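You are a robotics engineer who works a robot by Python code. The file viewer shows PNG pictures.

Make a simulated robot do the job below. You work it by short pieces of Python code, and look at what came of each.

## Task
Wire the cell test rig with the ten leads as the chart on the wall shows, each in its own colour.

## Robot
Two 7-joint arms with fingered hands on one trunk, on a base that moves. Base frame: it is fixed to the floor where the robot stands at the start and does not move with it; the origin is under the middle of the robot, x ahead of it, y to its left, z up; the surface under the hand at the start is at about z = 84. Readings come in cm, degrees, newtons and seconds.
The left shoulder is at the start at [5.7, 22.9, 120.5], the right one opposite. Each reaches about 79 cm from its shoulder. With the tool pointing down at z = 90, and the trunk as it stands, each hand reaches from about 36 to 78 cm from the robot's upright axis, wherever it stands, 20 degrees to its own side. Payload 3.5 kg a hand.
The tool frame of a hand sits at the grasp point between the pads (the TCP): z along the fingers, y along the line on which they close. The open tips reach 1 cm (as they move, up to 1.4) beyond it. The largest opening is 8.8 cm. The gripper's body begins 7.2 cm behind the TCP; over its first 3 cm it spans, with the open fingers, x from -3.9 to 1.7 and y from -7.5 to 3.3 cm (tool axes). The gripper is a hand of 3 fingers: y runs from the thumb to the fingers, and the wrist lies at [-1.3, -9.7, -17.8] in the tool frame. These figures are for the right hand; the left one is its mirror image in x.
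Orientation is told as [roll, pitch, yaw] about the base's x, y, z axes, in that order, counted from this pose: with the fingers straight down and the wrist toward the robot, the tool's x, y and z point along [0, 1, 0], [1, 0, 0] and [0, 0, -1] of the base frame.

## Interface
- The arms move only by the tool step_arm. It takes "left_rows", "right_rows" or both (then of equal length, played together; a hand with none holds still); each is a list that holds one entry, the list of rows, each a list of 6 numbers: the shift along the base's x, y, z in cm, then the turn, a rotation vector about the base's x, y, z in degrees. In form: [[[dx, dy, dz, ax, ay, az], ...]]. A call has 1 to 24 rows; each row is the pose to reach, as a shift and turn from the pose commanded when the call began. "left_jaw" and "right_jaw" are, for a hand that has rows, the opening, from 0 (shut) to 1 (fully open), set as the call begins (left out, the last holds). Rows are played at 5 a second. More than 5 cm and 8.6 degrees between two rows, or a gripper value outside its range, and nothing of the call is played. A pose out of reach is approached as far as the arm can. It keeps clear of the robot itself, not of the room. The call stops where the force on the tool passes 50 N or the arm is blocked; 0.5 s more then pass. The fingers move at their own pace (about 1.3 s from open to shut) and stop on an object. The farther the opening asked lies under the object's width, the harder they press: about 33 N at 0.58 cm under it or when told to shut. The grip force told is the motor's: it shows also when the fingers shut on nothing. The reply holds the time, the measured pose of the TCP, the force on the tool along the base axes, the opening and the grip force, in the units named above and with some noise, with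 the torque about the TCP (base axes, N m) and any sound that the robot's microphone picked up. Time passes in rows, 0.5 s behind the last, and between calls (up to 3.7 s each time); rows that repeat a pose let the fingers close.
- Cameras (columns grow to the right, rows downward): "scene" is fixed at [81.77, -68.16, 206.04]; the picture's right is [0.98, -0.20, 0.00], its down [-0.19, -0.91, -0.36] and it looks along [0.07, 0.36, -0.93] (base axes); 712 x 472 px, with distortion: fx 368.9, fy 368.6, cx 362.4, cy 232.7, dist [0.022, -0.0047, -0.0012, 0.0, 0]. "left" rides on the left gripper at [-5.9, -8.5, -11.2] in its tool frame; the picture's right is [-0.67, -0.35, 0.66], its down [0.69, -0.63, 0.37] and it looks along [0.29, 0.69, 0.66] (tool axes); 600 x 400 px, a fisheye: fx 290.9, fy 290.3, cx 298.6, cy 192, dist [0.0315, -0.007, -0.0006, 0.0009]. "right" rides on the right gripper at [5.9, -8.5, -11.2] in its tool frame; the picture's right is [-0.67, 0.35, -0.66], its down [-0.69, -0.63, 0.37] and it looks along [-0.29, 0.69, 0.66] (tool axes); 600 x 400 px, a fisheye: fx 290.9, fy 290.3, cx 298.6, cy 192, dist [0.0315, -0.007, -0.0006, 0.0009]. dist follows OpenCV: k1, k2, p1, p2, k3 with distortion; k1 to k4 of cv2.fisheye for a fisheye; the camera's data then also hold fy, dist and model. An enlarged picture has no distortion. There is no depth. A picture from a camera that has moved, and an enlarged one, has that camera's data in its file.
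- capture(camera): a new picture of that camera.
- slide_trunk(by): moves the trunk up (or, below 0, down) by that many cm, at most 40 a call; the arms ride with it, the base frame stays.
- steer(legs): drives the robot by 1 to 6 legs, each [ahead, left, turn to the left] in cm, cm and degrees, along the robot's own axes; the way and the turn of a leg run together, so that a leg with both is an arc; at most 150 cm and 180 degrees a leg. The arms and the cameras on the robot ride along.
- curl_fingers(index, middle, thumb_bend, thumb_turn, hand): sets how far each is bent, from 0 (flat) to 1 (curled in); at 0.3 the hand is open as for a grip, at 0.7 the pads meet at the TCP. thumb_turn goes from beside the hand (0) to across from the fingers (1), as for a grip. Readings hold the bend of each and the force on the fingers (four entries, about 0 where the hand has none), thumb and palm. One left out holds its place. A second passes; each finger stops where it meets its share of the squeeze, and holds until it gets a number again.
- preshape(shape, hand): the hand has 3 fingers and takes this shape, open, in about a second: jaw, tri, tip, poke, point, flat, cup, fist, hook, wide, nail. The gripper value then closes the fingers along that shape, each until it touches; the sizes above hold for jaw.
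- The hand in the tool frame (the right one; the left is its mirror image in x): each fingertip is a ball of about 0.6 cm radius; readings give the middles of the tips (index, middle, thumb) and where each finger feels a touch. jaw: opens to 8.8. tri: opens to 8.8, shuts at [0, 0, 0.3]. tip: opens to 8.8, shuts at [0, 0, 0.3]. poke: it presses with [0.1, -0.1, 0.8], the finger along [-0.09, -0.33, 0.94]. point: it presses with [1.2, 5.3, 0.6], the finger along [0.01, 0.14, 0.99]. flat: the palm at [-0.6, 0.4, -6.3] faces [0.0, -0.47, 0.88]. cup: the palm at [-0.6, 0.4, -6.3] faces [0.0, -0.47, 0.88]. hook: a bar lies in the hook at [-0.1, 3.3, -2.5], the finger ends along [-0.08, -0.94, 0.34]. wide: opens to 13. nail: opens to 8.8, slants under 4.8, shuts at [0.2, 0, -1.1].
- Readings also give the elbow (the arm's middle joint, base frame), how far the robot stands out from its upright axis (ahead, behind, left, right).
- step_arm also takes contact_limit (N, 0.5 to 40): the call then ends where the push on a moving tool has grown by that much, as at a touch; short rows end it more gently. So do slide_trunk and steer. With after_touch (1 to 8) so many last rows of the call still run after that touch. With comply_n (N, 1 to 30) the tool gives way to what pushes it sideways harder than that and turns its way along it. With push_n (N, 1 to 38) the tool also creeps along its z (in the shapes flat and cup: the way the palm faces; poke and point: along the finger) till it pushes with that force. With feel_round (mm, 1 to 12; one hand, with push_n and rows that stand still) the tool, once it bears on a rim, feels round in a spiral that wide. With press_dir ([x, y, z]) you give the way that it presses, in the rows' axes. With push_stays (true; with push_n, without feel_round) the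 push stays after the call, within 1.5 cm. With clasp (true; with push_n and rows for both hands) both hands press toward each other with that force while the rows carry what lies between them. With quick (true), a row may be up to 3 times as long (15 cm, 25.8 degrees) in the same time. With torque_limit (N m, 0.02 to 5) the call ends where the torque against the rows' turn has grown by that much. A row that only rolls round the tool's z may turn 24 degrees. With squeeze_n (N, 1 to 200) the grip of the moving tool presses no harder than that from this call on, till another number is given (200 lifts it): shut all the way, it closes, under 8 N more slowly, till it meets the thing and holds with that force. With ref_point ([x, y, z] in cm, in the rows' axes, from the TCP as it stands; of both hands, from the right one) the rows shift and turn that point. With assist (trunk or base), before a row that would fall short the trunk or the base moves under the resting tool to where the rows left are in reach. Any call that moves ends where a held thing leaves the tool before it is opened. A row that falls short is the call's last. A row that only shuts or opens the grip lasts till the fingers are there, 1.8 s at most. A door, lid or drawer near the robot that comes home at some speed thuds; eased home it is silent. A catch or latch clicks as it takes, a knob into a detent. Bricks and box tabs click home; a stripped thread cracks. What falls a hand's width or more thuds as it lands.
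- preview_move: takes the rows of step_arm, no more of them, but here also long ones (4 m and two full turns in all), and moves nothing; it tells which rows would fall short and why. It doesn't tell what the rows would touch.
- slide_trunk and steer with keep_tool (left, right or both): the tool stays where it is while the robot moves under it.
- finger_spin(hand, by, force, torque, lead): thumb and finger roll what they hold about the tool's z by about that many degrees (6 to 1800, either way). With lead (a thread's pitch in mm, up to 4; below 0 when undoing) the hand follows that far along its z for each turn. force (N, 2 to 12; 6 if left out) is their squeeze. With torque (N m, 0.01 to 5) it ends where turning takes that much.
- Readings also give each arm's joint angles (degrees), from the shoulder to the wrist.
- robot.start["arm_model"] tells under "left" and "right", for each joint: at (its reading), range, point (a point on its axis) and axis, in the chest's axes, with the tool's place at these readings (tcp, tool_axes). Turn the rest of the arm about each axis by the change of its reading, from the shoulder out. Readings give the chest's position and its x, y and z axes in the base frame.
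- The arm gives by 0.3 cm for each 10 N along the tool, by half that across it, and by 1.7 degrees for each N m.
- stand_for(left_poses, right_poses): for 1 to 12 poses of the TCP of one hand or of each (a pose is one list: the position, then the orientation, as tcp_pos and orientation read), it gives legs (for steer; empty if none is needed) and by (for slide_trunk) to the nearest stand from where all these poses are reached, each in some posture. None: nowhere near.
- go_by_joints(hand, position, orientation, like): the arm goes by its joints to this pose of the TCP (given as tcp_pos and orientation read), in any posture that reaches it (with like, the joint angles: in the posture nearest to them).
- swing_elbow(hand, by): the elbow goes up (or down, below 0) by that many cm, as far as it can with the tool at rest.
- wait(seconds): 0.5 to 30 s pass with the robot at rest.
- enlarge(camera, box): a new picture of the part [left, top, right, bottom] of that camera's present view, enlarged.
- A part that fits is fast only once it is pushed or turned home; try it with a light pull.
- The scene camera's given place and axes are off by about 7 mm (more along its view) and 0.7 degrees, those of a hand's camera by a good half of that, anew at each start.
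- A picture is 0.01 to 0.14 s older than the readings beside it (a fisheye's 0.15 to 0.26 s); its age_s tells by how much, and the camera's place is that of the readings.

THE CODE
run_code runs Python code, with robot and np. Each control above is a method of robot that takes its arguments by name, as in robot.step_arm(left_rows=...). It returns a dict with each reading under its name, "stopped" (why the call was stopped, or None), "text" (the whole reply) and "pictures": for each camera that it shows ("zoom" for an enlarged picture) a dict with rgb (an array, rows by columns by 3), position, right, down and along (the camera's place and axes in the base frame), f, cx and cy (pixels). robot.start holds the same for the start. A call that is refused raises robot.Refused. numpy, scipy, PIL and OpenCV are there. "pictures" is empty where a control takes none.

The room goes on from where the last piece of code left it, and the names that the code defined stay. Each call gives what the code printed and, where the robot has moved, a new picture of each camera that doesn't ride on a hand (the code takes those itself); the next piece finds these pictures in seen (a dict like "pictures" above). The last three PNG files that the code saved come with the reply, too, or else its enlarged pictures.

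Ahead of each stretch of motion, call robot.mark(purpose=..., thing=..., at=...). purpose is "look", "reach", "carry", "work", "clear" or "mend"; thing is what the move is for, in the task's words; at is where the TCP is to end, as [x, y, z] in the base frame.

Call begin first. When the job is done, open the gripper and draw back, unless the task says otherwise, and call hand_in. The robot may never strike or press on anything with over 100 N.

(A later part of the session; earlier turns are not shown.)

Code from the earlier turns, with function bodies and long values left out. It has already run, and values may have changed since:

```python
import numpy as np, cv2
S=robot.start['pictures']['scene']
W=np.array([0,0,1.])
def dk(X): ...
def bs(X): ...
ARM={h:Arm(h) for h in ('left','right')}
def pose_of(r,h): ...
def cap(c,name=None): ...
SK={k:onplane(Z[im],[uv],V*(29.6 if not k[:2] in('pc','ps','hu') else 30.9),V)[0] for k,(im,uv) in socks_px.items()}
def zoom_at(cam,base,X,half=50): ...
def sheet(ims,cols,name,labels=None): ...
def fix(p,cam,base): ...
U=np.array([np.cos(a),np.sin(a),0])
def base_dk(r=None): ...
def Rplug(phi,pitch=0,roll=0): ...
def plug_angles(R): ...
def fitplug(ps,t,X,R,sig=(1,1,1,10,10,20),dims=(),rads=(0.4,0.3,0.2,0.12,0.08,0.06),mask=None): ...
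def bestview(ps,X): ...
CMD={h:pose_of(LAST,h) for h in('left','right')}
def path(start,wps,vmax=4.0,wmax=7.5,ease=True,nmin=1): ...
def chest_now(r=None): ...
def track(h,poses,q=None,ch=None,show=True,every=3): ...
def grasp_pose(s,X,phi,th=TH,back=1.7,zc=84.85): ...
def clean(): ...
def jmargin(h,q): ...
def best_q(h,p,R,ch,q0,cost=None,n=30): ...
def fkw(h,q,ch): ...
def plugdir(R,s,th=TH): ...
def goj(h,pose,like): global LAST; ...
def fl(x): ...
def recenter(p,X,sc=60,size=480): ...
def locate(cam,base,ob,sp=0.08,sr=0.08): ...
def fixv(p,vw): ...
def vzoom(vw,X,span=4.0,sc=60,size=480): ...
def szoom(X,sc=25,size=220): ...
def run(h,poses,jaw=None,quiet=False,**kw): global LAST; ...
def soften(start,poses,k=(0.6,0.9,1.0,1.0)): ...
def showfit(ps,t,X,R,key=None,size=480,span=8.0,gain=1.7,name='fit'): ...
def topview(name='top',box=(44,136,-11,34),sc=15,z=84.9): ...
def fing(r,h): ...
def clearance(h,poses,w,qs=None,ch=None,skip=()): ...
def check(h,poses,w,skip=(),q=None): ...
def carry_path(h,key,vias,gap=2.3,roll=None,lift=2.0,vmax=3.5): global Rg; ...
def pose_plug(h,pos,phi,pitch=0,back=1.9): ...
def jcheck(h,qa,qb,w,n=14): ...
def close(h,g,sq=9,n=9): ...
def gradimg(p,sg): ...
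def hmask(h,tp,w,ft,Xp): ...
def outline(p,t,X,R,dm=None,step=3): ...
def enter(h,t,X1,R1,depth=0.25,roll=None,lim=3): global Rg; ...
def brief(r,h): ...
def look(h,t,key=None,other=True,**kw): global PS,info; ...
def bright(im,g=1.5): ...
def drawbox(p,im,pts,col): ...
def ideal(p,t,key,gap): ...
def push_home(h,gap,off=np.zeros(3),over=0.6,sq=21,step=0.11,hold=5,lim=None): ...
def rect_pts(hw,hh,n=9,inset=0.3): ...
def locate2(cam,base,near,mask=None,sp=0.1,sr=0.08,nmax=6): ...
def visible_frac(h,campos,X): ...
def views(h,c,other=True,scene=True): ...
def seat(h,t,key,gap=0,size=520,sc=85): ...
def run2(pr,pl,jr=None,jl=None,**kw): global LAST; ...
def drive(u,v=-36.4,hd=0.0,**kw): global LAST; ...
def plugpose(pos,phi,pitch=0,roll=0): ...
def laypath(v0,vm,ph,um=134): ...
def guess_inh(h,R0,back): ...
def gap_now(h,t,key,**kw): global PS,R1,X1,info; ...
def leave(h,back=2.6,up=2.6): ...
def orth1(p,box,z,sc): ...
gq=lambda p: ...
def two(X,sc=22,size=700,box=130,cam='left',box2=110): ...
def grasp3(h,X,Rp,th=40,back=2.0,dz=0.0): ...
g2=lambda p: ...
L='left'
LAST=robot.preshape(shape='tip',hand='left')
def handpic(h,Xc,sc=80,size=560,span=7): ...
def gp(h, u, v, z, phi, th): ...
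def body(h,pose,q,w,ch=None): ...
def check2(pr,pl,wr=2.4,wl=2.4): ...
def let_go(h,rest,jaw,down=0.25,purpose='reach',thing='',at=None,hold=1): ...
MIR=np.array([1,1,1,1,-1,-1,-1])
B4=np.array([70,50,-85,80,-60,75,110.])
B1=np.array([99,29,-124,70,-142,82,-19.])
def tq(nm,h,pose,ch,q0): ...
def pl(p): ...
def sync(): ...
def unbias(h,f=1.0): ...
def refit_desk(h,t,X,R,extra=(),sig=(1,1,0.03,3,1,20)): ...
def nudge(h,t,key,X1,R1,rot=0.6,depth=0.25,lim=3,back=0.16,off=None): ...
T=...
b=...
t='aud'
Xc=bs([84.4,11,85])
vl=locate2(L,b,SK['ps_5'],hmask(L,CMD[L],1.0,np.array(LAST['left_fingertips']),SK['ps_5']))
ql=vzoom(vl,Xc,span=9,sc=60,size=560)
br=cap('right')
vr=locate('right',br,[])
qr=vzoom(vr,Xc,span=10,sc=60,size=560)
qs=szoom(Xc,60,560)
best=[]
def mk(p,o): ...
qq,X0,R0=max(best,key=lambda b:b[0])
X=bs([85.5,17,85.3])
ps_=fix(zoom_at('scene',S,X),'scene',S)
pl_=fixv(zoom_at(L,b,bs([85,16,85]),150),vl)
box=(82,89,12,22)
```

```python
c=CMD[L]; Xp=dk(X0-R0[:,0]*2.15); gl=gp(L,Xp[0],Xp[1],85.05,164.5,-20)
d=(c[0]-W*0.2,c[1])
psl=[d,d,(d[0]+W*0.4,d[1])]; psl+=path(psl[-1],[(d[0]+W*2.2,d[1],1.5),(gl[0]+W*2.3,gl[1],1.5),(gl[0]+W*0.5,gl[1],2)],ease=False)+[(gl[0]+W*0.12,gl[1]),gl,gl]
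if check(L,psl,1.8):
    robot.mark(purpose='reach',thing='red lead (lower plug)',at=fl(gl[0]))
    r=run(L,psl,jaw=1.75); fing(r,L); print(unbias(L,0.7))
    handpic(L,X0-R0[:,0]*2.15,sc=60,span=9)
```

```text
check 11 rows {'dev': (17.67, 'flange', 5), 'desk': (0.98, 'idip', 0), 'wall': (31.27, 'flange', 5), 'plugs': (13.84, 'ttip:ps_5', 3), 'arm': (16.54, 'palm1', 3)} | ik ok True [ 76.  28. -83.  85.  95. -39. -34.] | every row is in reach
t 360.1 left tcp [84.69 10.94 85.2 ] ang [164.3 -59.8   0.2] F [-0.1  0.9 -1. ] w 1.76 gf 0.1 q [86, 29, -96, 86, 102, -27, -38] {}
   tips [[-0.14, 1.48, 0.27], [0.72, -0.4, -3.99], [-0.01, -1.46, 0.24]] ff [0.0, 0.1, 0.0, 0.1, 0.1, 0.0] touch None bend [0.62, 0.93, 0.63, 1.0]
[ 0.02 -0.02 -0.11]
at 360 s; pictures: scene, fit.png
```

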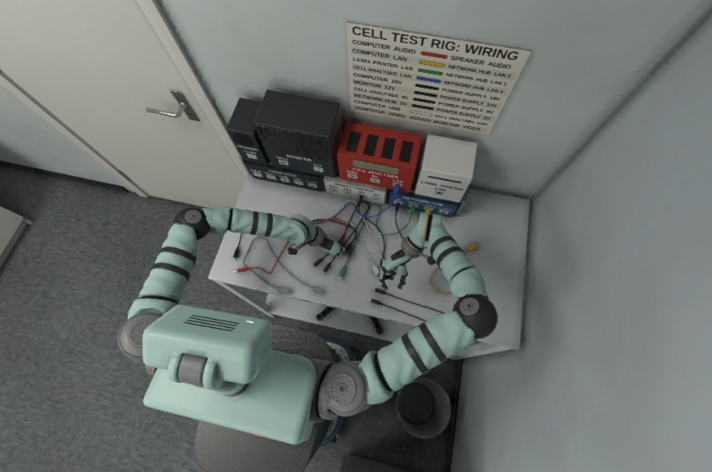

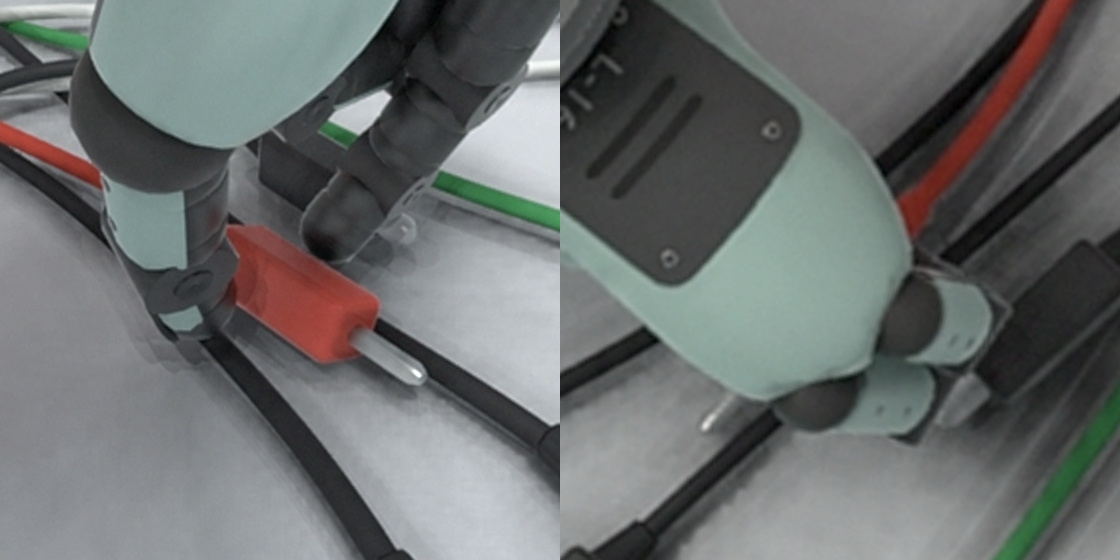

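```python
gl=(gl[0]-W*0.05,gl[1]); r=close(L,gl,sq=7,n=7)
wp=[(gl[0]+W*2,gl[1],1.5),gp(L,78,12,94,150,-20),gp(L,66,18,97,110,-20),gp(L,57,21,92,70,-20),gp(L,54,23,86,50,-20)+(2,),gp(L,54,23,85.1,48,-20)+(1,)]
psl=soften(CMD[L],path(CMD[L],wp,vmax=3.2,ease=False),k=(0.7,1))
ok=check(L,psl,0.8); tr=track(L,psl,every=3)
handpic(L,X0-R0[:,0]*2.15,sc=60,span=9)
```

```text
t 362.3 left tcp [84.71 10.94 85.21] ang [164.3 -59.8   0.2] F [-1.2  0.3 -0.4] w 0.58 gf 7.1 q [86, 29, -96, 86, 102, -27, -38] {}
   tips [[-0.17, 0.96, 0.32], [0.71, -0.22, -4.92], [0.03, -0.89, 0.25]] ff [7.3, 0.0, 0.0, 0.2, 7.1, 0.1] touch [[0.02, 0.7, 0.31], None, [0.0, -0.35, 0.41]] bend [0.66, 1.0, 0.69, 1.0]
  check 20 rows {'dev': (-6.17, 'cam', 16), 'desk': (1.19, 'idip', 19), 'wall': (6.58, 'cam', 19), 'plugs': (15.02, 'mpip:ps_5', 0), 'arm': (18.54, 'palm1', 1)} | ik ok False [  82.   18.  -22.    5.   68. -131. -169.] | left hand would fall short: row 12, 13, 14, 15, 16, 17, 18, 19, 20 (row 12: joint 5, 6 at its end (1 is at the shoulder); short by 1.7 cm and 6.0 degrees; the last pose is in reach with the trunk moved by -25.0 cm; with assist the robot looks for a place from 
0 True [ 86.  29. -94.  86. 101. -30. -35.] elb [ 49.  -0. 115.] wr [ 74.   9. 104.]
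3 True [ 82.  40. -78.  91. 121. -52. -55.] elb [ 44.  -2. 116.] wr [ 69.  12. 111.]
6 True [ 76.  41. -63.  77. 143. -88. -76.] elb [ 43.  -3. 114.] wr [ 62.  18. 113.]
9 True [  79.   32.  -54.   48.  160. -131.  -86.] elb [ 47.  -1. 114.] wr [ 58.  25. 114.]
10 False [  78.   25.  -37.   36.  161. -159.  -76.] elb [ 50.  -1. 113.] wr [ 57.  27. 114.]
11 False [  89.   16.  -48.    5.  161. -161. -100.] elb [ 57.  -0. 117.] wr [ 57.  28. 113.]
12 False [  88.   17.  -53.    5.  161. -161. -109.] elb [ 56.  -0. 117.] wr [ 56.  28. 113.]
13 False [  85.   21.  -56.   15.  161. -161. -112.] elb [ 54.  -0. 115.] wr [ 56.  28. 112.]
14 False [  82.   28.  -58.   30.  161. -161. -112.] elb [ 50.  -1. 115.] wr [ 55.  28. 112.]
15 False [  84.   29.  -77.   30.  161. -161. -121.] elb [ 50.  -0. 115.] wr [ 55.  27. 110.]
16 False [  81.   28.  -76.   30.  161. -161. -130.] elb [ 50.  -1. 113.] wr [ 55.  27. 107.]
17 False [  78.   26.  -74.   30.  159. -161. -137.] elb [ 50.  -1. 112.] wr [ 56.  26. 104.]
18 False [  83.   18.  -21.    5.   68. -131. -169.] elb [ 54.  -0. 115.] wr [ 52.  28. 109.]
19 False [  82.   18.  -22.    5.   68. -131. -169.] elb [ 54.  -0. 115.] wr [ 52.  28. 108.]
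at 362 s; pictures: scene, fit.png
```

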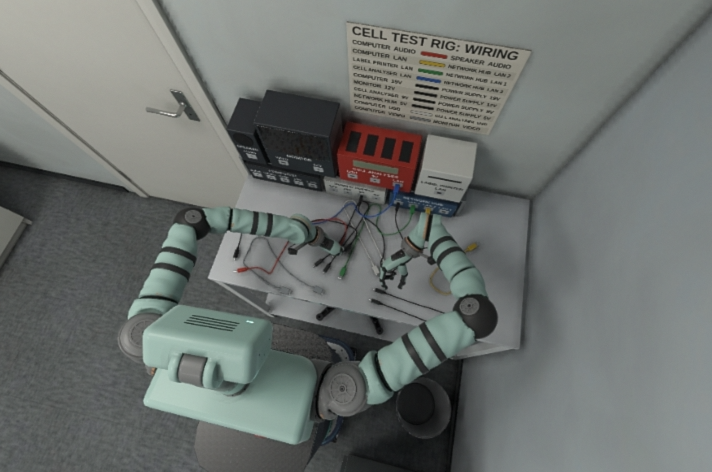

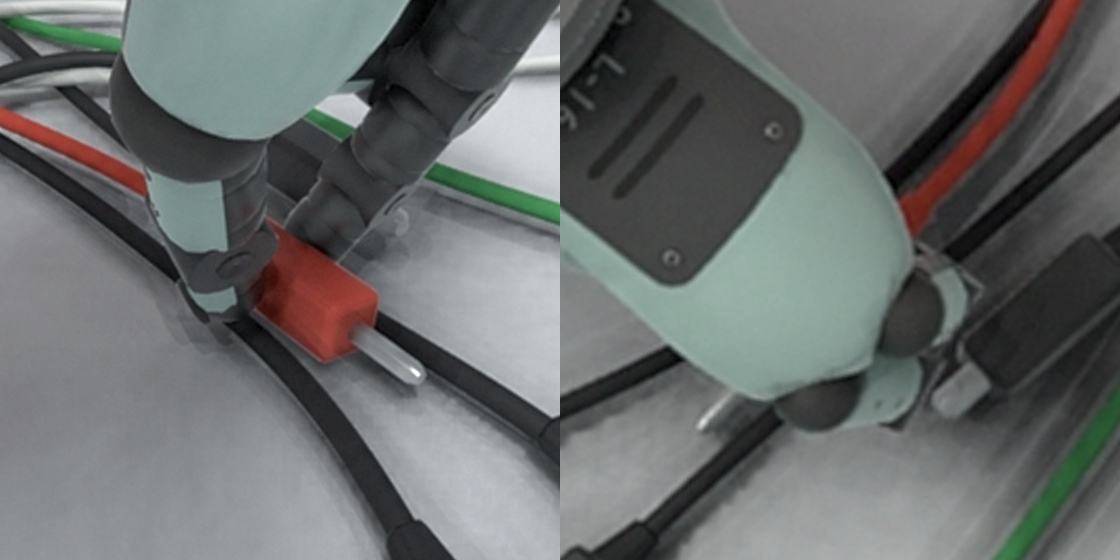

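```python
wp=[(gl[0]+W*2,gl[1],1.5),gp(L,79,8.5,89,155,-15),gp(L,73,6.5,86,146,-12)+(1.5,),gp(L,72.3,5.7,84.9,145,-10)+(1.5,)]
psl=soften(CMD[L],path(CMD[L],wp,vmax=2.8,ease=False),k=(0.7,1))
piv=[gp(L,72.3,5.7,84.9+0.04*(th>20),145,th) for th in np.linspace(-10,48,9)[1:]]
ok=check(L,psl,0.8); ok2=check(L,(psl+piv)[-20:],0.8); tr=track(L,psl+piv,every=3)
wp=[(piv[-1][0]+W*2,piv[-1][1],1.5),gp(L,64,4,95,105,45),gp(L,55,10,98,55,42),gp(L,50,19,94,12,42),pose_plug(L,(49.5,28.8,88.2),0)]
pc=path(piv[-1],wp,vmax=3.5); tr2=track(L,pc,q=tr[-1][0],every=3); print(clearance(L,pc,0.8,[x[0] for x in tr2]))
```

```text
check 9 rows {'dev': (16.81, 'wrist', 6), 'desk': (1.08, 'idip', 8), 'wall': (30.41, 'wrist', 6), 'plugs': (15.03, 'mpip:ps_5', 0), 'arm': (18.74, 'palm1', 1)} | ik ok True [ 66.  44. -73.  94. 123. -66. -61.] | every row is in reach
  check 17 rows {'dev': (3.62, 'wrist', 16), 'desk': (0.71, 'mpip', 16), 'wall': (17.22, 'wrist', 16), 'plugs': (12.52, 'wrist:ps_5', 16), 'arm': (18.74, 'palm1', 1)} | ik ok False [  69.    6.  -52.   30.  161. -161.    2.] | left hand would fall short: row 17 (row 17: joint 5 at its end (1 is at the shoulder); short by 0.1 cm and 7.0 degrees; the last pose is in reach with the trunk moved by -10.0 cm; with assist the robot looks for a place from which the rows are in reach)
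0 True [ 86.  30. -94.  87. 101. -30. -35.] elb [ 49.  -0. 115.] wr [ 74.   9. 104.]
3 True [ 79.  40. -83.  94. 117. -48. -50.] elb [ 43.  -2. 114.] wr [ 69.   9. 107.]
6 True [ 69.  45. -76.  95. 124. -62. -62.] elb [ 40.  -5. 111.] wr [ 63.  10. 104.]
9 True [ 68.  41. -73.  88. 129. -74. -56.] elb [ 41.  -4. 110.] wr [ 65.  12. 103.]
12 True [  71.   27.  -72.   65.  146. -103.  -42.] elb [ 48.  -2. 109.] wr [ 68.  17. 102.]
15 False [  77.   -0.  -61.   11.  161. -147.  -25.] elb [ 63.  -4. 108.] wr [72. 22. 98.]
16 False [  69.    6.  -52.   30.  161. -161.    2.] elb [ 59.  -4. 105.] wr [72. 20. 97.]
0 False [  70.    5.  -46.   29.  161. -161.    2.] elb [ 59.  -4. 106.] wr [71. 21. 99.]
1 False [  76.   -1.  -48.   12.  161. -161.   -7.] elb [ 63.  -3. 109.] wr [72. 22. 99.]
2 False [  81.   -4.  -53.    5.  161. -161.  -16.] elb [ 65.  -4. 110.] wr [ 74.  22. 100.]
3 False [  82.   -5.  -58.    5.  161. -161.  -21.] elb [ 66.  -4. 111.] wr [ 75.  22. 101.]
4 False [  83.   -6.  -64.    5.  161. -161.  -27.] elb [ 66.  -4. 111.] wr [ 76.  22. 102.]
5 False [  84.   -6.  -70.    5.  161. -161.  -34.] elb [ 67.  -4. 111.] wr [ 76.  22. 102.]
6 False [  85.   -6.  -77.    5.  161. -161.  -42.] elb [ 67.  -4. 111.] wr [ 76.  22. 103.]
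7 False [  85.   -6.  -84.    5.  161. -161.  -50.] elb [ 67.  -4. 111.] wr [ 77.  21. 103.]
8 False [  85.   -6.  -90.    5.  161. -161.  -58.] elb [ 67.  -4. 111.] wr [ 76.  21. 103.]
9 False [  86.   -5.  -97.    5.  161. -161.  -67.] elb [ 67.  -4. 110.] wr [ 76.  22. 103.]
10 False [  86.   -5. -103.    5.  161. -161.  -76.] elb [ 66.  -4. 111.] wr [ 76.  22. 103.]
11 False [  87.   -4. -108.    5.  161. -161.  -85.] elb [ 66.  -4. 111.] wr [ 75.  22. 104.]
12 False [  87.   -3. -113.    5.  161. -161.  -93.] elb [ 65.  -4. 111.] wr [ 74.  23. 104.]
13 False [  88.   -3. -117.    5.  161. -161. -100.] elb [ 65.  -3. 111.] wr [ 74.  23. 105.]
14 False [  88.   -2. -120.    5.  161. -161. -107.] elb [ 65.  -3. 111.] wr [ 74.  23. 105.]
15 False [  89.   -2. -123.    5.  161. -161. -113.] elb [ 65.  -3. 111.] wr [ 73.  24. 105.]
16 False [  89.   -2. -127.    5.  161. -159. -120.] elb [ 64.  -3. 111.] wr [ 73.  24. 105.]
17 False [  88.   -1. -142.    5.  161. -144. -137.] elb [ 63.  -3. 111.] wr [ 72.  24. 105.]
18 False [  87.   -1. -144.    5.  153. -133. -150.] elb [ 63.  -3. 110.] wr [ 71.  24. 104.]
19 False [  87.    0. -144.    5.  144. -122. -161.] elb [ 62.  -3. 110.] wr [ 70.  24. 103.]
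20 False [  85.    1. -144.    5.  138. -113. -169.] elb [ 62.  -3. 109.] wr [ 69.  24. 103.]
21 False [  83.    0. -144.    5.  129. -105. -169.] elb [ 62.  -3. 108.] wr [ 68.  23. 100.]
22 False [  78.    1. -115.    5.   91.  -96. -169.] elb [ 62.  -4. 107.] wr [67. 22. 97.]
23 False [  77.    1. -122.    5.   91.  -89. -169.] elb [ 61.  -4. 106.] wr [67. 22. 95.]
{'dev': (2.39, 'fore', 19), 'desk': (1.33, 'mpip', 0), 'wall': (15.99, 'fore', 19), 'plugs': (12.79, 'wrist:ps_5', 0), 'arm': (24.44, 'wrist', 9)}
at 362 s; pictures: scene
```

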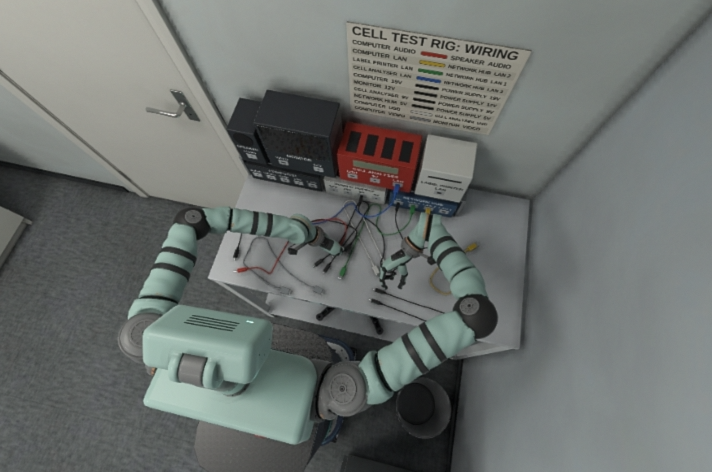

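```python
ch=chest_now(); print(ARM[L].rng.T)
Mx=np.eye(3)-2*np.outer(U,U); ub=base_dk()[0]
for q_ in(B1,B4):
    p,R=fkw('right',q_,ch)[:2]; pL,RL=fkw(L,q_*MIR,ch)[:2]; print(dk(p).round(1),plugdir(R,1).round(0),dk(pL).round(1),plugdir(RL,-1).round(0))
rng=np.random.default_rng(0)
def sols(h,pose,ch,n=40):
    out=[]; A=ARM[h]
    for _ in range(n):
        q0=rng.uniform(A.rng[:,0],A.rng[:,1]); q0[:4]=[85,35,-100,70]+rng.normal(0,20,4)
        q_,ok=best_q(h,*pose,ch,q0,n=12)
        if ok and not any(np.abs(q_-o).max()<35 for o in out): out.append(q_)
    return out
for nm,pose in(('ins',pose_plug(L,(49.5,31.4,88.2),0)),('p145',gp(L,66,3,84.9,145,45)),('p90',gp(L,60,5,92,90,40)),('p45',gp(L,55,12,92,45,40)),('p180',gp(L,66,3,84.9,180,45))):
    print(nm); 
    for q_ in sols(L,pose,ch): print('   ',q_.round(0),jmargin(L,q_).min().round(0),dk(fkw(L,q_,ch)[2])[3].round(0))
```

```text
[[ -66.  -23. -147.    2. -164. -164. -172.]
 [ 170.  147.  147.  144.  164.  164.  172.]]
[98.7 29.6 90.1] [-0.  1.  0.] [58.   9.3 85.2] [-177.  -19.  -65.]
[88.6  3.6 86.8] [171.  -0.  -0.] [47.3 27.6 85.8] [ 45.   7. -53.]
ins
    [ 45.  15. -15.  71. 124. 102. -89.] 38.0 [ 49. -10.  97.]
    [  96.   36. -126.   72. -144.   76.  -18.] 20.0 [ 47.  -1. 121.]
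    [ 43.   5.  -1.  71.  -8. -95. 142.] 28.0 [ 54. -11.  96.]
    [  91.   39. -115.   72.   74.  -83. -157.] 15.0 [ 45.  -1. 119.]
p145
    [ 79.  22. -98.  47. -84. 124.  60.] 40.0 [ 52.  -1. 110.]
    [  91.   16. -133.   46. -151. -114.  -53.] 13.0 [ 56.  -0. 115.]
    [  92.  -17.  136.   46.  -44. -148.  -60.] 6.0 [ 68.  -5. 112.]
p90
    [ 100.   25. -114.   72. -102.  131.   22.] 33.0 [ 54.   0. 121.]
p45
    [ 101.   31. -114.   89.  135. -127.  -92.] 29.0 [ 50.  -0. 123.]
    [ 104.   30. -119.   89. -128.  121.    1.] 28.0 [ 52.  -0. 124.]
p180
    [ 65.  40. -77.  67. -74.  95. 101.] 63.0 [ 41.  -5. 108.]
    [  46.   27.  -33.   66.  143. -127.    6.] 21.0 [44. -9. 99.]
    [  93.   33. -133.   67. -149.  -82.  -57.] 14.0 [ 48.  -0. 118.]
at 362 s; pictures: none, as the robot has not moved
```

```python
S1=gp(L,82,8.5,91,170,-22); ps1=soften(CMD[L],path(CMD[L],[(gl[0]+W*2,gl[1],1.5),S1],vmax=2.8,ease=False),k=(0.7,1))
tr=track(L,ps1,show=False); qa=tr[-1][0]; print(qa.round(0))
for S2 in(gp(L,77,7,90,165,-15),gp(L,75,6,90,155,-12),gp(L,79,7,91,170,-22)):
    q0=qa.copy(); q0[4]-=180; q0[5]*=-1; q0[6]+=180
    qb,ok=ARM[L].ik(*(lambda c:(c[1].T@(S2[0]-c[0]),c[1].T@S2[1]))(chest_now()),q0,it=100); print(ok,qb.round(0)); jcheck(L,qa,qb,0.8)
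    print([dk(fkw(L,qa*(1-f)+qb*f,chest_now())[0]).round(0).tolist() for f in np.linspace(0,1,7)])
```

```text
[ 88.  39. -92. 104.  78. -34.  -5.]
True [ 88.  46. -95. 105. -92.  32. 131.]
  jcheck {'dev': (19.13, 'ttip', 3), 'desk': (6.14, 'idip', 13), 'wall': (32.73, 'ttip', 3), 'plugs': (15.87, 'ttip:ps_5', 3), 'arm': (14.82, 'ipip', 7)} dev from line 7.7 sink 0.0 dq [  -0.    7.   -3.    1. -170.   66.  136.]
[[82.0, 8.0, 91.0], [84.0, 11.0, 94.0], [86.0, 11.0, 97.0], [86.0, 9.0, 98.0], [85.0, 6.0, 96.0], [82.0, 5.0, 93.0], [77.0, 7.0, 90.0]]
True [ 84.  48. -90. 102. -79.  44. 105.]
  jcheck {'dev': (18.75, 'wrist', 13), 'desk': (6.17, 'idip', 13), 'wall': (32.35, 'wrist', 13), 'plugs': (15.87, 'ttip:ps_5', 3), 'arm': (15.03, 'ipip', 6)} dev from line 8.3 sink 0.0 dq [  -4.    9.    2.   -2. -158.   77.  110.]
[[82.0, 8.0, 91.0], [84.0, 11.0, 94.0], [86.0, 11.0, 97.0], [86.0, 9.0, 98.0], [84.0, 6.0, 97.0], [81.0, 5.0, 94.0], [75.0, 6.0, 90.0]]
True [  92.   44.  -98.  111. -122.   28.  165.]
  jcheck {'dev': (19.7, 'ttip', 3), 'desk': (7.07, 'idip', 13), 'wall': (33.3, 'ttip', 3), 'plugs': (16.14, 'itip:ps_5', 2), 'arm': (13.43, 'ipip', 6)} dev from line 8.5 sink 0.0 dq [   3.    5.   -6.    7. -200.   62.  170.]
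[[82.0, 8.0, 91.0], [84.0, 11.0, 94.0], [87.0, 10.0, 97.0], [87.0, 7.0, 98.0], [86.0, 4.0, 96.0], [82.0, 4.0, 93.0], [79.0, 7.0, 91.0]]
at 362 s; pictures: none, as the robot has not moved
```

```python
S2=gp(L,75,6,90,155,-12)
robot.mark(purpose='carry',thing='red lead to COMPUTER AUDIO',at=fl(pose_plug(L,(49.5,28.8,88.2),0)[0]))
r=run(L,ps1); qa=np.array(r['left_joint angles'])
q0=qa.copy(); q0[4]-=180; q0[5]*=-1; q0[6]+=180
qb,ok=ARM[L].ik(*(lambda c:(c[1].T@(S2[0]-c[0]),c[1].T@S2[1]))(chest_now()),q0,it=100); print(ok,qb.round(0)); res=jcheck(L,qa,qb,0.8)
if ok and res['desk'][0]>3 and res['arm'][0]>5 and res['dev'][0]>5:
    r=goj(L,S2,qb); fing(r,L)
    wp=[gp(L,72.5,4.5,86,152,-10)+(1.5,),gp(L,72,4,84.85,152,-8)+(1.5,)]
    psl=path(CMD[L],wp,vmax=2.8,ease=False)
    piv=[gp(L,72,4,84.85+0.05*(th>20),152,th) for th in np.linspace(-8,48,9)[1:]]
    check(L,psl+piv,0.8); tr=track(L,psl+piv,every=4)
    wp=[(piv[-1][0]+W*2,piv[-1][1],1.5),gp(L,64,3,95,108,45),gp(L,55,10,98,55,42),gp(L,50,19,94,12,42),pose_plug(L,(49.5,28.8,88.2),0)]
    pc=path(piv[-1],wp,vmax=3.5); tr2=track(L,pc,q=tr[-1][0],every=4); print(clearance(L,pc,0.8,[x[0] for x in tr2]))
    T=topview('top',(42,105,-10,34),sc=19)
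```

```text
t 363.8 left tcp [82.1   8.6  91.35] ang [170.4 -61.9   0.6] F [-0.4 -0.3  0.1] w 0.58 gf 6.6 q [96, 39, -100, 104, 76, -25, -2] {}
True [ 88.  48. -95. 102. -74.  40. 103.]
  jcheck {'dev': (18.75, 'wrist', 13), 'desk': (6.16, 'idip', 13), 'wall': (32.35, 'wrist', 13), 'plugs': (16.89, 'ttip:ps_5', 3), 'arm': (15.66, 'ipip', 6)} dev from line 6.5 sink 0.0 dq [  -7.    9.    5.   -2. -150.   65.  105.]
t 367.3 left tcp [74.86  5.84 90.33] ang [155.  -51.8  -0. ] F [0.6 0.3 0.6] w 0.56 gf 6.9 q [89, 48, -96, 103, -73, 39, 104] {}
   tips [[-0.17, 0.96, 0.32], [0.71, -0.22, -4.92], [0.04, -0.82, 0.28]] ff [7.1, 0.1, 0.0, 0.0, 7.0, 0.0] touch [[0.01, 0.72, 0.29], None, [0.05, -0.41, 0.29]] bend [0.66, 1.0, 0.69, 1.0]
  check 12 rows {'dev': (5.41, 'wrist', 11), 'desk': (0.67, 'mpip', 11), 'wall': (19.01, 'wrist', 11), 'plugs': (15.07, 'wrist:ps_5', 11), 'arm': (26.95, 'mmcp', 0)} | ik ok True [  80.    5. -107.   20.  -77.  134.   53.] | every row is in reach
0 True [ 85.  48. -96. 102. -73.  40.  99.] elb [ 40.  -3. 118.] wr [ 64.   7. 106.]
4 True [ 81.  45. -94.  94. -72.  53.  92.] elb [ 41.  -3. 116.] wr [ 64.   9. 103.]
8 True [ 83.  29. -96.  65. -67.  89.  80.] elb [ 49.  -1. 113.] wr [ 68.  17. 100.]
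11 True [  80.    5. -107.   20.  -77.  134.   53.] elb [ 60.  -3. 108.] wr [70. 21. 96.]
0 True [  81.    8. -104.   25.  -78.  132.   56.] elb [ 59.  -2. 109.] wr [70. 21. 97.]
4 True [  92.   15. -108.   46.  -86.  138.   44.] elb [ 57.  -0. 116.] wr [ 73.  20. 103.]
8 True [ 105.   22. -117.   70.  -92.  135.   28.] elb [ 56.  -0. 123.] wr [ 74.  15. 108.]
12 True [ 114.   25. -124.   84. -103.  127.   10.] elb [ 55.  -1. 128.] wr [ 73.  12. 110.]
16 True [ 116.   33. -128.   97. -120.  111.    3.] elb [ 52.  -2. 131.] wr [ 69.   9. 110.]
20 True [ 111.   40. -133.  100. -141.   92.   -3.] elb [ 47.  -2. 129.] wr [ 62.   9. 106.]
23 True [  99.   37. -129.   80. -145.   78.  -12.] elb [ 47.  -1. 122.] wr [ 59.  14. 101.]
{'dev': (3.86, 'itip', 23), 'desk': (1.33, 'mpip', 0), 'wall': (17.46, 'itip', 23), 'plugs': (15.23, 'wrist:ps_5', 2), 'arm': (24.54, 'wrist', 10)}
at 368 s; pictures: scene, top.png
```

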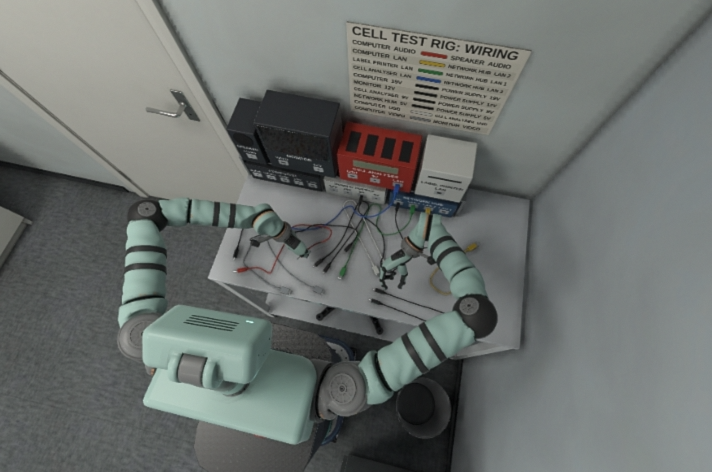

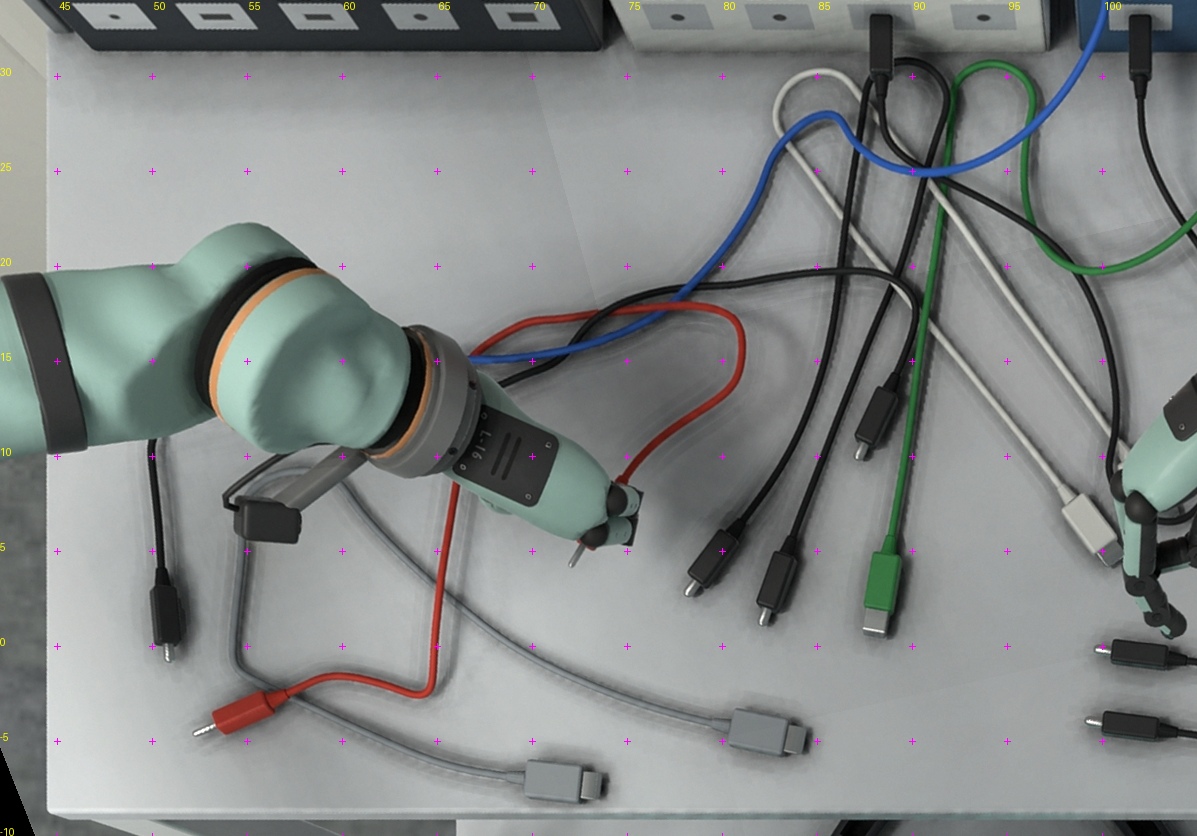

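```python
P0=(71.5,4.0,157)
wp=[gp(L,72,4.6,86,P0[2],-14)+(1.5,),gp(L,P0[0],P0[1],84.85,P0[2],-14)+(1.5,)]
psl=path(CMD[L],wp,vmax=2.8,ease=False)
piv=[gp(L,P0[0],P0[1],84.85+0.03*(th>20),P0[2],th) for th in np.linspace(-14,47,9)[1:]]
if check(L,psl+piv,0.8):
    robot.mark(purpose='carry',thing='red lead (level the plug in the pinch)',at=fl(piv[-1][0]))
    r=run(L,psl); print(unbias(L,0.7))
    r=run(L,piv+[piv[-1]],jaw=0,squeeze_n=4); fing(r,L); print(unbias(L,0))
    INH=guess_inh(L,Rplug(P0[2],4,0),2.15); X1,R1=look(L,t,None,other=False,top=3,pit=np.arange(-12,29,4))
```

```text
check 12 rows {'dev': (5.82, 'wrist', 11), 'desk': (0.69, 'mpip', 11), 'wall': (19.42, 'wrist', 11), 'plugs': (16.77, 'flange:ps_5', 11), 'arm': (27.24, 'mmcp', 0)} | ik ok True [  80.   14. -102.   34.  -70.  120.   67.] | every row is in reach
t 369.6 left tcp [71.36  3.8  85.1 ] ang [156.6 -53.7  -0.2] F [-0.1 -0.9  0.5] w 0.56 gf 6.9 q [83, 52, -101, 107, -78, 30, 106] {}
[-0.11 -0.14 -0.02]
t 372.3 left tcp [71.57  4.34 85.1 ] ang [157.1   7.   -0.1] F [-0.5 -0.4 -0.3] w 0.39 gf 4.4 q [82, 15, -108, 36, -62, 117, 68] {}
   tips [[-0.14, 0.68, 0.4], [0.76, -0.21, -4.72], [-0.02, -0.52, 0.19]] ff [3.1, 0.0, 0.0, 0.0, 3.0, 0.0] touch [[-0.09, 0.69, 0.34], None, [0.01, -0.41, 0.15]] bend [0.68, 0.99, 0.72, 1.0]
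[-0.01  0.15  0.03]
  cams {'left': (0, 0.0, np.float64(0.0))}
  cand 0.47 [70.64  2.28 84.57] [148.5   1.5  -2.2] q 0.52 pinch [-1.85 -0.09  0.4 ] 
  cand 0.41 [70.67  2.27 84.52] [153.4  -6.4  -2. ] q 0.41 pinch [-1.9   0.05  0.2 ] 
  cand 0.34 [70.72  2.31 84.66] [155.4   6.3  -1.4] q 0.37 pinch [-1.76  0.08  0.47]
at 372 s; pictures: scene, fit.png
```

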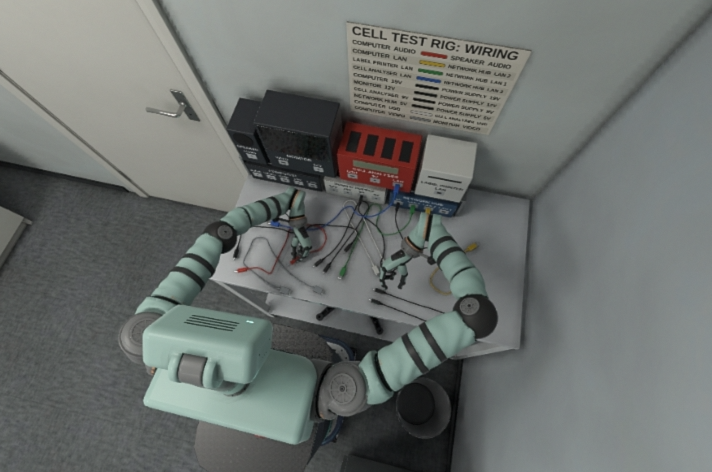

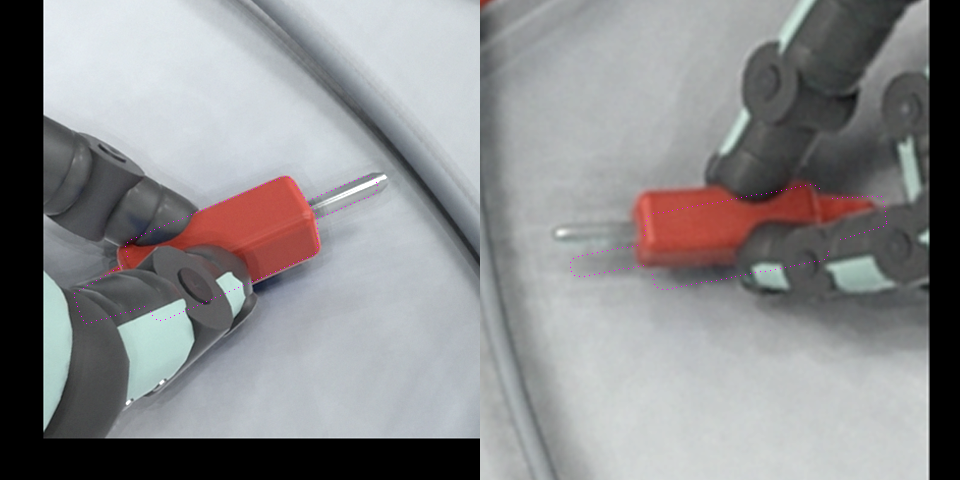

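```python
c=CMD[L]; robot.mark(purpose='mend',thing='red lead (pinch the plug squarely)',at=fl(c[0]))
r=run(L,[c,(c[0]+W*0.1,c[1]),(c[0]+W*0.2,c[1]),(c[0]+W*0.2,c[1]),(c[0]+W*0.2,c[1])],jaw=2.3); fing(r,L)
Xc=bs([71.3,3.6,84.8]); b=cap(L); vl=locate(L,b,[]); ql=vzoom(vl,Xc,span=9,sc=60,size=560); qs=szoom(Xc,60,560); best=[]
mk=hmask(L,pose_of(LAST,L),LAST['left_gripper_width'],np.array(LAST['left_fingertips']),Xc)
for ph in(130,145):
  for ro in(-30,0,30):
    Xf,Rf,dm,qq=fitplug([qs,ql],t,bs([70.3,2.7,84.8]),Rplug(ph,0,ro),sig=(1,1,0.3,15,15,15),mask=mk)
    print(ro,dk(Xf),plug_angles(Rf).round(1),round(qq,2)); best.append((qq,Xf,Rf))
qq,X0,R0=max(best,key=lambda b:b[0]); showfit([qs,ql],t,X0,R0,size=600)
```

```text
t 374.7 left tcp [71.67  4.34 85.23] ang [157.1   7.   -0.2] F [-0.6  0.7  0.4] w 2.31 gf 0.0 q [83, 15, -108, 37, -62, 117, 68] {}
   tips [[0.06, 1.71, 0.31], [0.7, -0.44, -3.95], [0.0, -1.84, 0.18]] ff [0.0, 0.1, 0.0, 0.0, 0.0, 0.1] touch None bend [0.59, 0.93, 0.59, 1.0]
-30 [70.29  3.27 84.55] [116.6   2.3 -16.2] 0.53
0 [70.36  3.16 84.37] [118.9  -0.7  -1.9] 0.48
30 [70.35  3.18 84.3 ] [118.   -3.2   0.3] 0.5
-30 [70.27  3.31 84.59] [131.5 -18.  -19.4] 0.27
0 [70.27  3.38 84.59] [132.3 -20.5   9.8] 0.28
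30 [70.26  3.33 84.54] [130.9 -19.    9.3] 0.3
at 375 s; pictures: scene, fit.png
```

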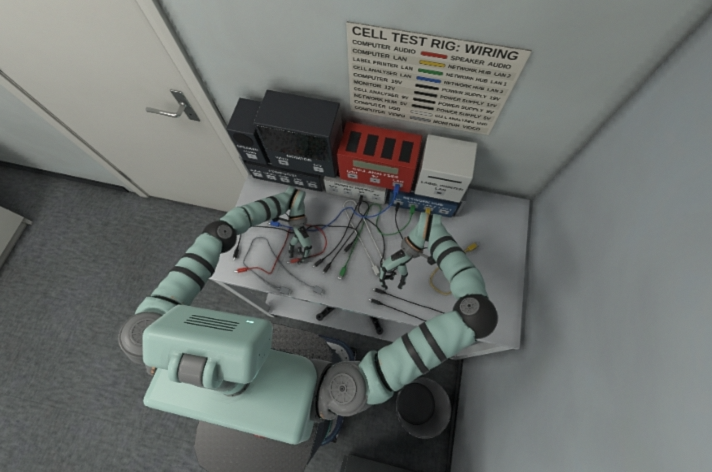

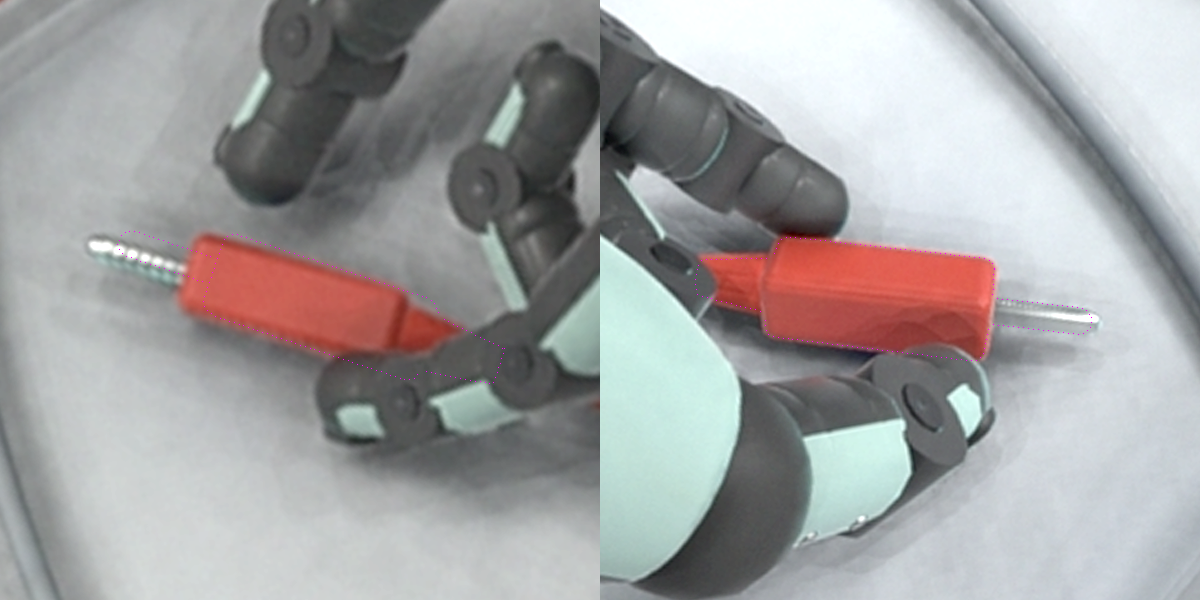

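```python
X0,R0,p1=refit_desk(L,t,bs([70.25,3.3,84.73]),Rplug(119)); ph=plug_angles(R0)[0]
gl=grasp_pose(-1,X0,ph,th=41,back=1.95,zc=84.9); c=CMD[L]
psl=path(c,[(c[0]+W*1.5,c[1],1),(gl[0]+W*1.6,gl[1]),(gl[0]+W*0.25,gl[1],1.5)],ease=False)
dn=[(gl[0]+W*z,gl[1]) for z in(0.15,0.05,-0.05,-0.15,-0.25,-0.35,-0.45,-0.55,-0.65,-0.65)]
if check(L,psl+dn[:2],2.1):
    robot.mark(purpose='reach',thing='red lead (plug)',at=fl(gl[0]))
    r=run(L,psl,jaw=2.0); print(unbias(L,0.7)); r=run(L,dn,contact_limit=2.0); fing(r,L)
    handpic(L,X0-R0[:,0]*1.95,sc=60,span=9)
```

```text
scene fit [70.13  2.89 84.73] [118.7  -0.   -0.3] 0.67
  check 10 rows {'dev': (5.7, 'wrist', 1), 'desk': (0.87, 'tip2', 9), 'wall': (19.3, 'wrist', 1), 'plugs': (10.47, 'wrist:ps_5', 9), 'arm': (23.53, 'fore', 9)} | ik ok True [  85.   -3. -113.   21.  -97.  145.   21.] | every row is in reach
t 377.4 left tcp [72.14  4.08 85.17] ang [118.7   1.4   0.2] F [-0.1 -0.5  1. ] w 1.84 gf 0.1 q [88, -3, -125, 23, -83, 141, 23] {}
[ 0.14  0.17 -0.19]
t 379.4 left tcp [72.03  3.88 84.91] ang [118.9   1.3   0.1] F [-0.7 -0.4  1.4] w 2.08 gf 0.1 q [88, -2, -124, 25, -82, 139, 25] {}
  !! stopped/off stopped in row 8 (left hand): the force on the tool changed by as much as was asked; the commanded pose now lies on the row's line, as far along as the tool got 0.45 0.4
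   tips [[-0.04, 1.55, 0.28], [0.7, -0.44, -3.95], [0.01, -1.57, 0.17]] ff [0.4, 0.1, 0.0, 0.0, 0.7, 0.0] touch [[0.36, 1.75, 0.97], None, [0.46, -1.75, 0.89]] bend [0.6, 0.93, 0.6, 1.0]
at 379 s; pictures: scene, fit.png
```

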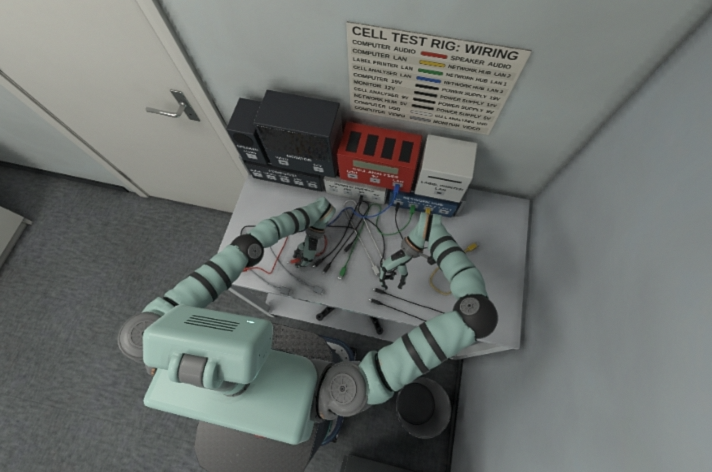

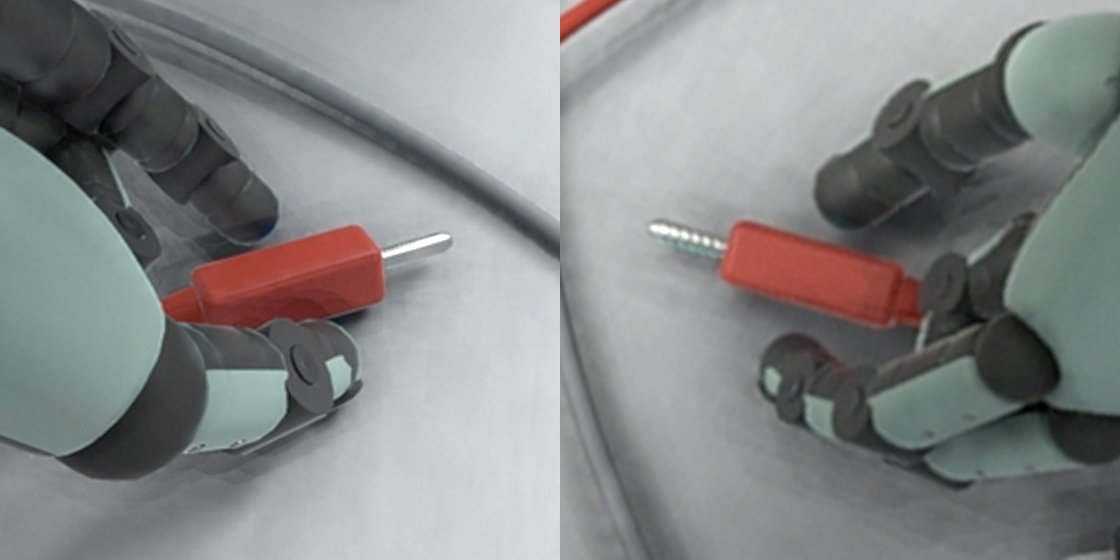

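```python
c=CMD[L]; gl=(c[0]+W*0.05-R0[:,0]*0.2,gl[1])
r=close(L,gl,sq=8,n=8)
INH=guess_inh(L,R0,1.95); handpic(L,X0-R0[:,0]*1.95,sc=70,span=8)
key='pc_audio'
ps=carry_path(L,key,[((63,3,95),92),((54,10,98),52),((49.5,20,94),10)],gap=2.8,roll=0)
ok=check(L,ps,0.8); tr=track(L,ps,every=4)
```

```text
t 381.3 left tcp [72.25  3.97 85.18] ang [118.9   1.3   0.1] F [-0.2  0.7 -0.8] w 0.6 gf 8.2 q [87, -3, -125, 22, -83, 141, 22] {}
   tips [[-0.14, 0.74, 0.33], [0.67, -0.27, -4.68], [-0.02, -1.24, 0.19]] ff [7.2, 0.1, 0.0, 0.1, 7.1, 0.1] touch [[-0.14, 0.43, 0.41], None, [-0.07, -0.68, 0.31]] bend [0.68, 0.99, 0.65, 1.0]
  check 25 rows {'dev': (4.1, 'itip', 24), 'desk': (0.66, 'tip2', 0), 'wall': (17.7, 'itip', 24), 'plugs': (10.19, 'wrist:ps_5', 0), 'arm': (21.1, 'wrist', 6)} | ik ok True [  99.   38. -129.   82. -148.   79.  -10.] | every row is in reach
0 True [  84.   -7. -124.   14.  -92.  149.   14.] elb [ 66.  -5. 109.] wr [79. 19. 98.]
4 True [  92.    5. -111.   41.  -94.  139.   28.] elb [ 62.  -2. 114.] wr [ 79.  17. 102.]
8 True [ 109.   22. -117.   80.  -96.  130.   23.] elb [ 56.  -0. 126.] wr [ 77.  11. 109.]
12 True [ 117.   30. -125.   96. -110.  118.    8.] elb [ 54.  -2. 131.] wr [ 72.   8. 111.]
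16 True [ 116.   38. -132.  105. -131.  102.    2.] elb [ 49.  -2. 131.] wr [ 65.   7. 109.]
20 True [ 105.   40. -132.   91. -146.   84.   -7.] elb [ 46.  -1. 125.] wr [ 60.  11. 103.]
24 True [  99.   38. -129.   82. -148.   79.  -10.] elb [ 47.  -1. 122.] wr [ 59.  14. 101.]
at 381 s; pictures: scene, fit.png
```

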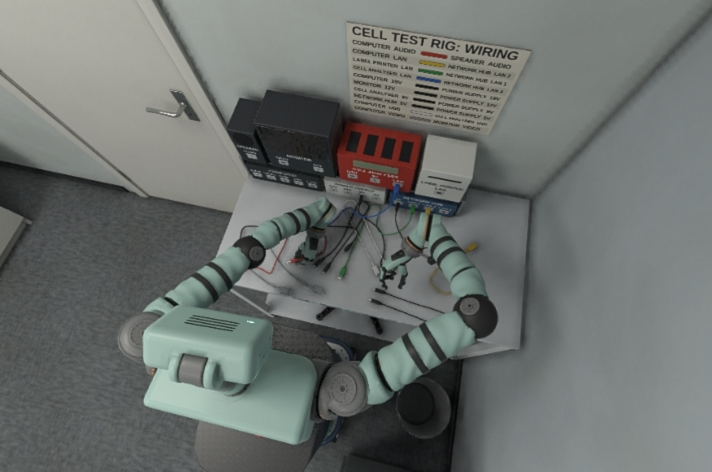

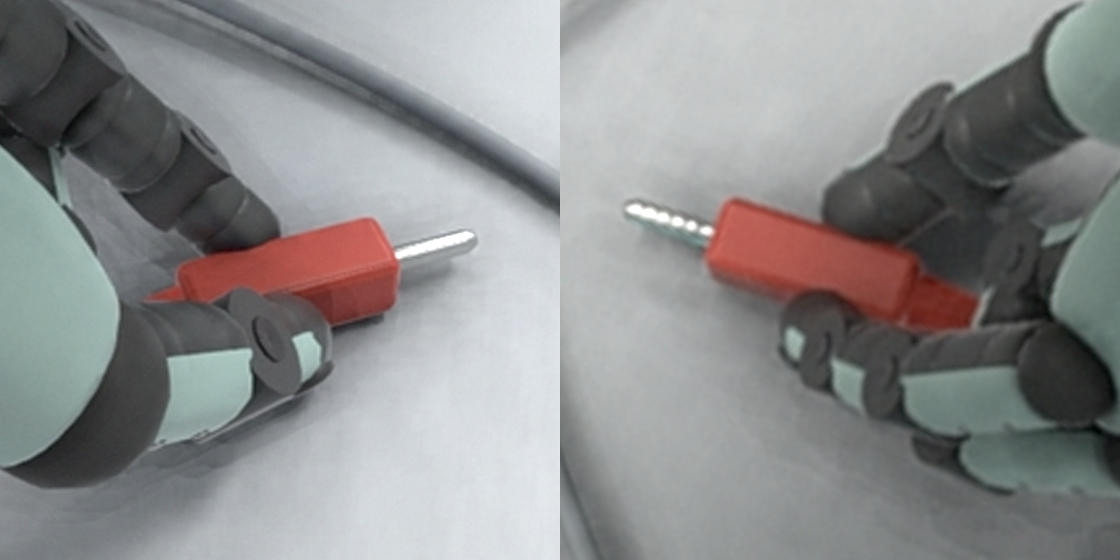

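```python
robot.mark(purpose='carry',thing='red lead to COMPUTER AUDIO',at=fl(ps[-1][0]))
r=run(L,ps); fing(r,L)
T=topview('top',(42,105,-10,34),sc=19)
X1,R1=look(L,t,key,other=False)
```

```text
t 385.0 left tcp [55.76  8.43 98.27] ang [53.4  0.9  0.6] F [-1.  -0.2 -0.3] w 0.59 gf 7.8 q [117, 29, -126, 96, -109, 118, 8] {}
t 388.2 left tcp [49.29 26.52 88.56] ang [0.2 1.2 0.1] F [ 0.7  0.3 -0.7] w 0.59 gf 8.6 q [103, 35, -136, 82, -142, 74, -5] {}
   tips [[-0.1, 0.65, 0.39], [0.71, -0.31, -4.92], [-0.13, -1.1, 0.14]] ff [7.3, 0.0, 0.0, 0.0, 7.6, 0.1] touch [[-0.12, 0.41, 0.32], None, [0.03, -0.69, 0.3]] bend [0.67, 1.0, 0.65, 1.0]
  cams {'left': (83, 0.8, np.float64(0.19))}
  cand 0.61 [-0.26 -2.86  0.44] [0.1 8.3 1.2] q 0.85 pinch [-1.89 -0.23 -0.09] 
  cand 0.54 [-0.27 -2.85  0.41] [0.4 7.7 1.1] q 0.85 pinch [-1.9  -0.24 -0.08] 
  cand 0.54 [-0.23 -2.88  0.49] [-0.9 10.1  1.9] q 0.84 pinch [-1.89 -0.23 -0.09]
at 390 s; pictures: scene, top.png, fit.png
```

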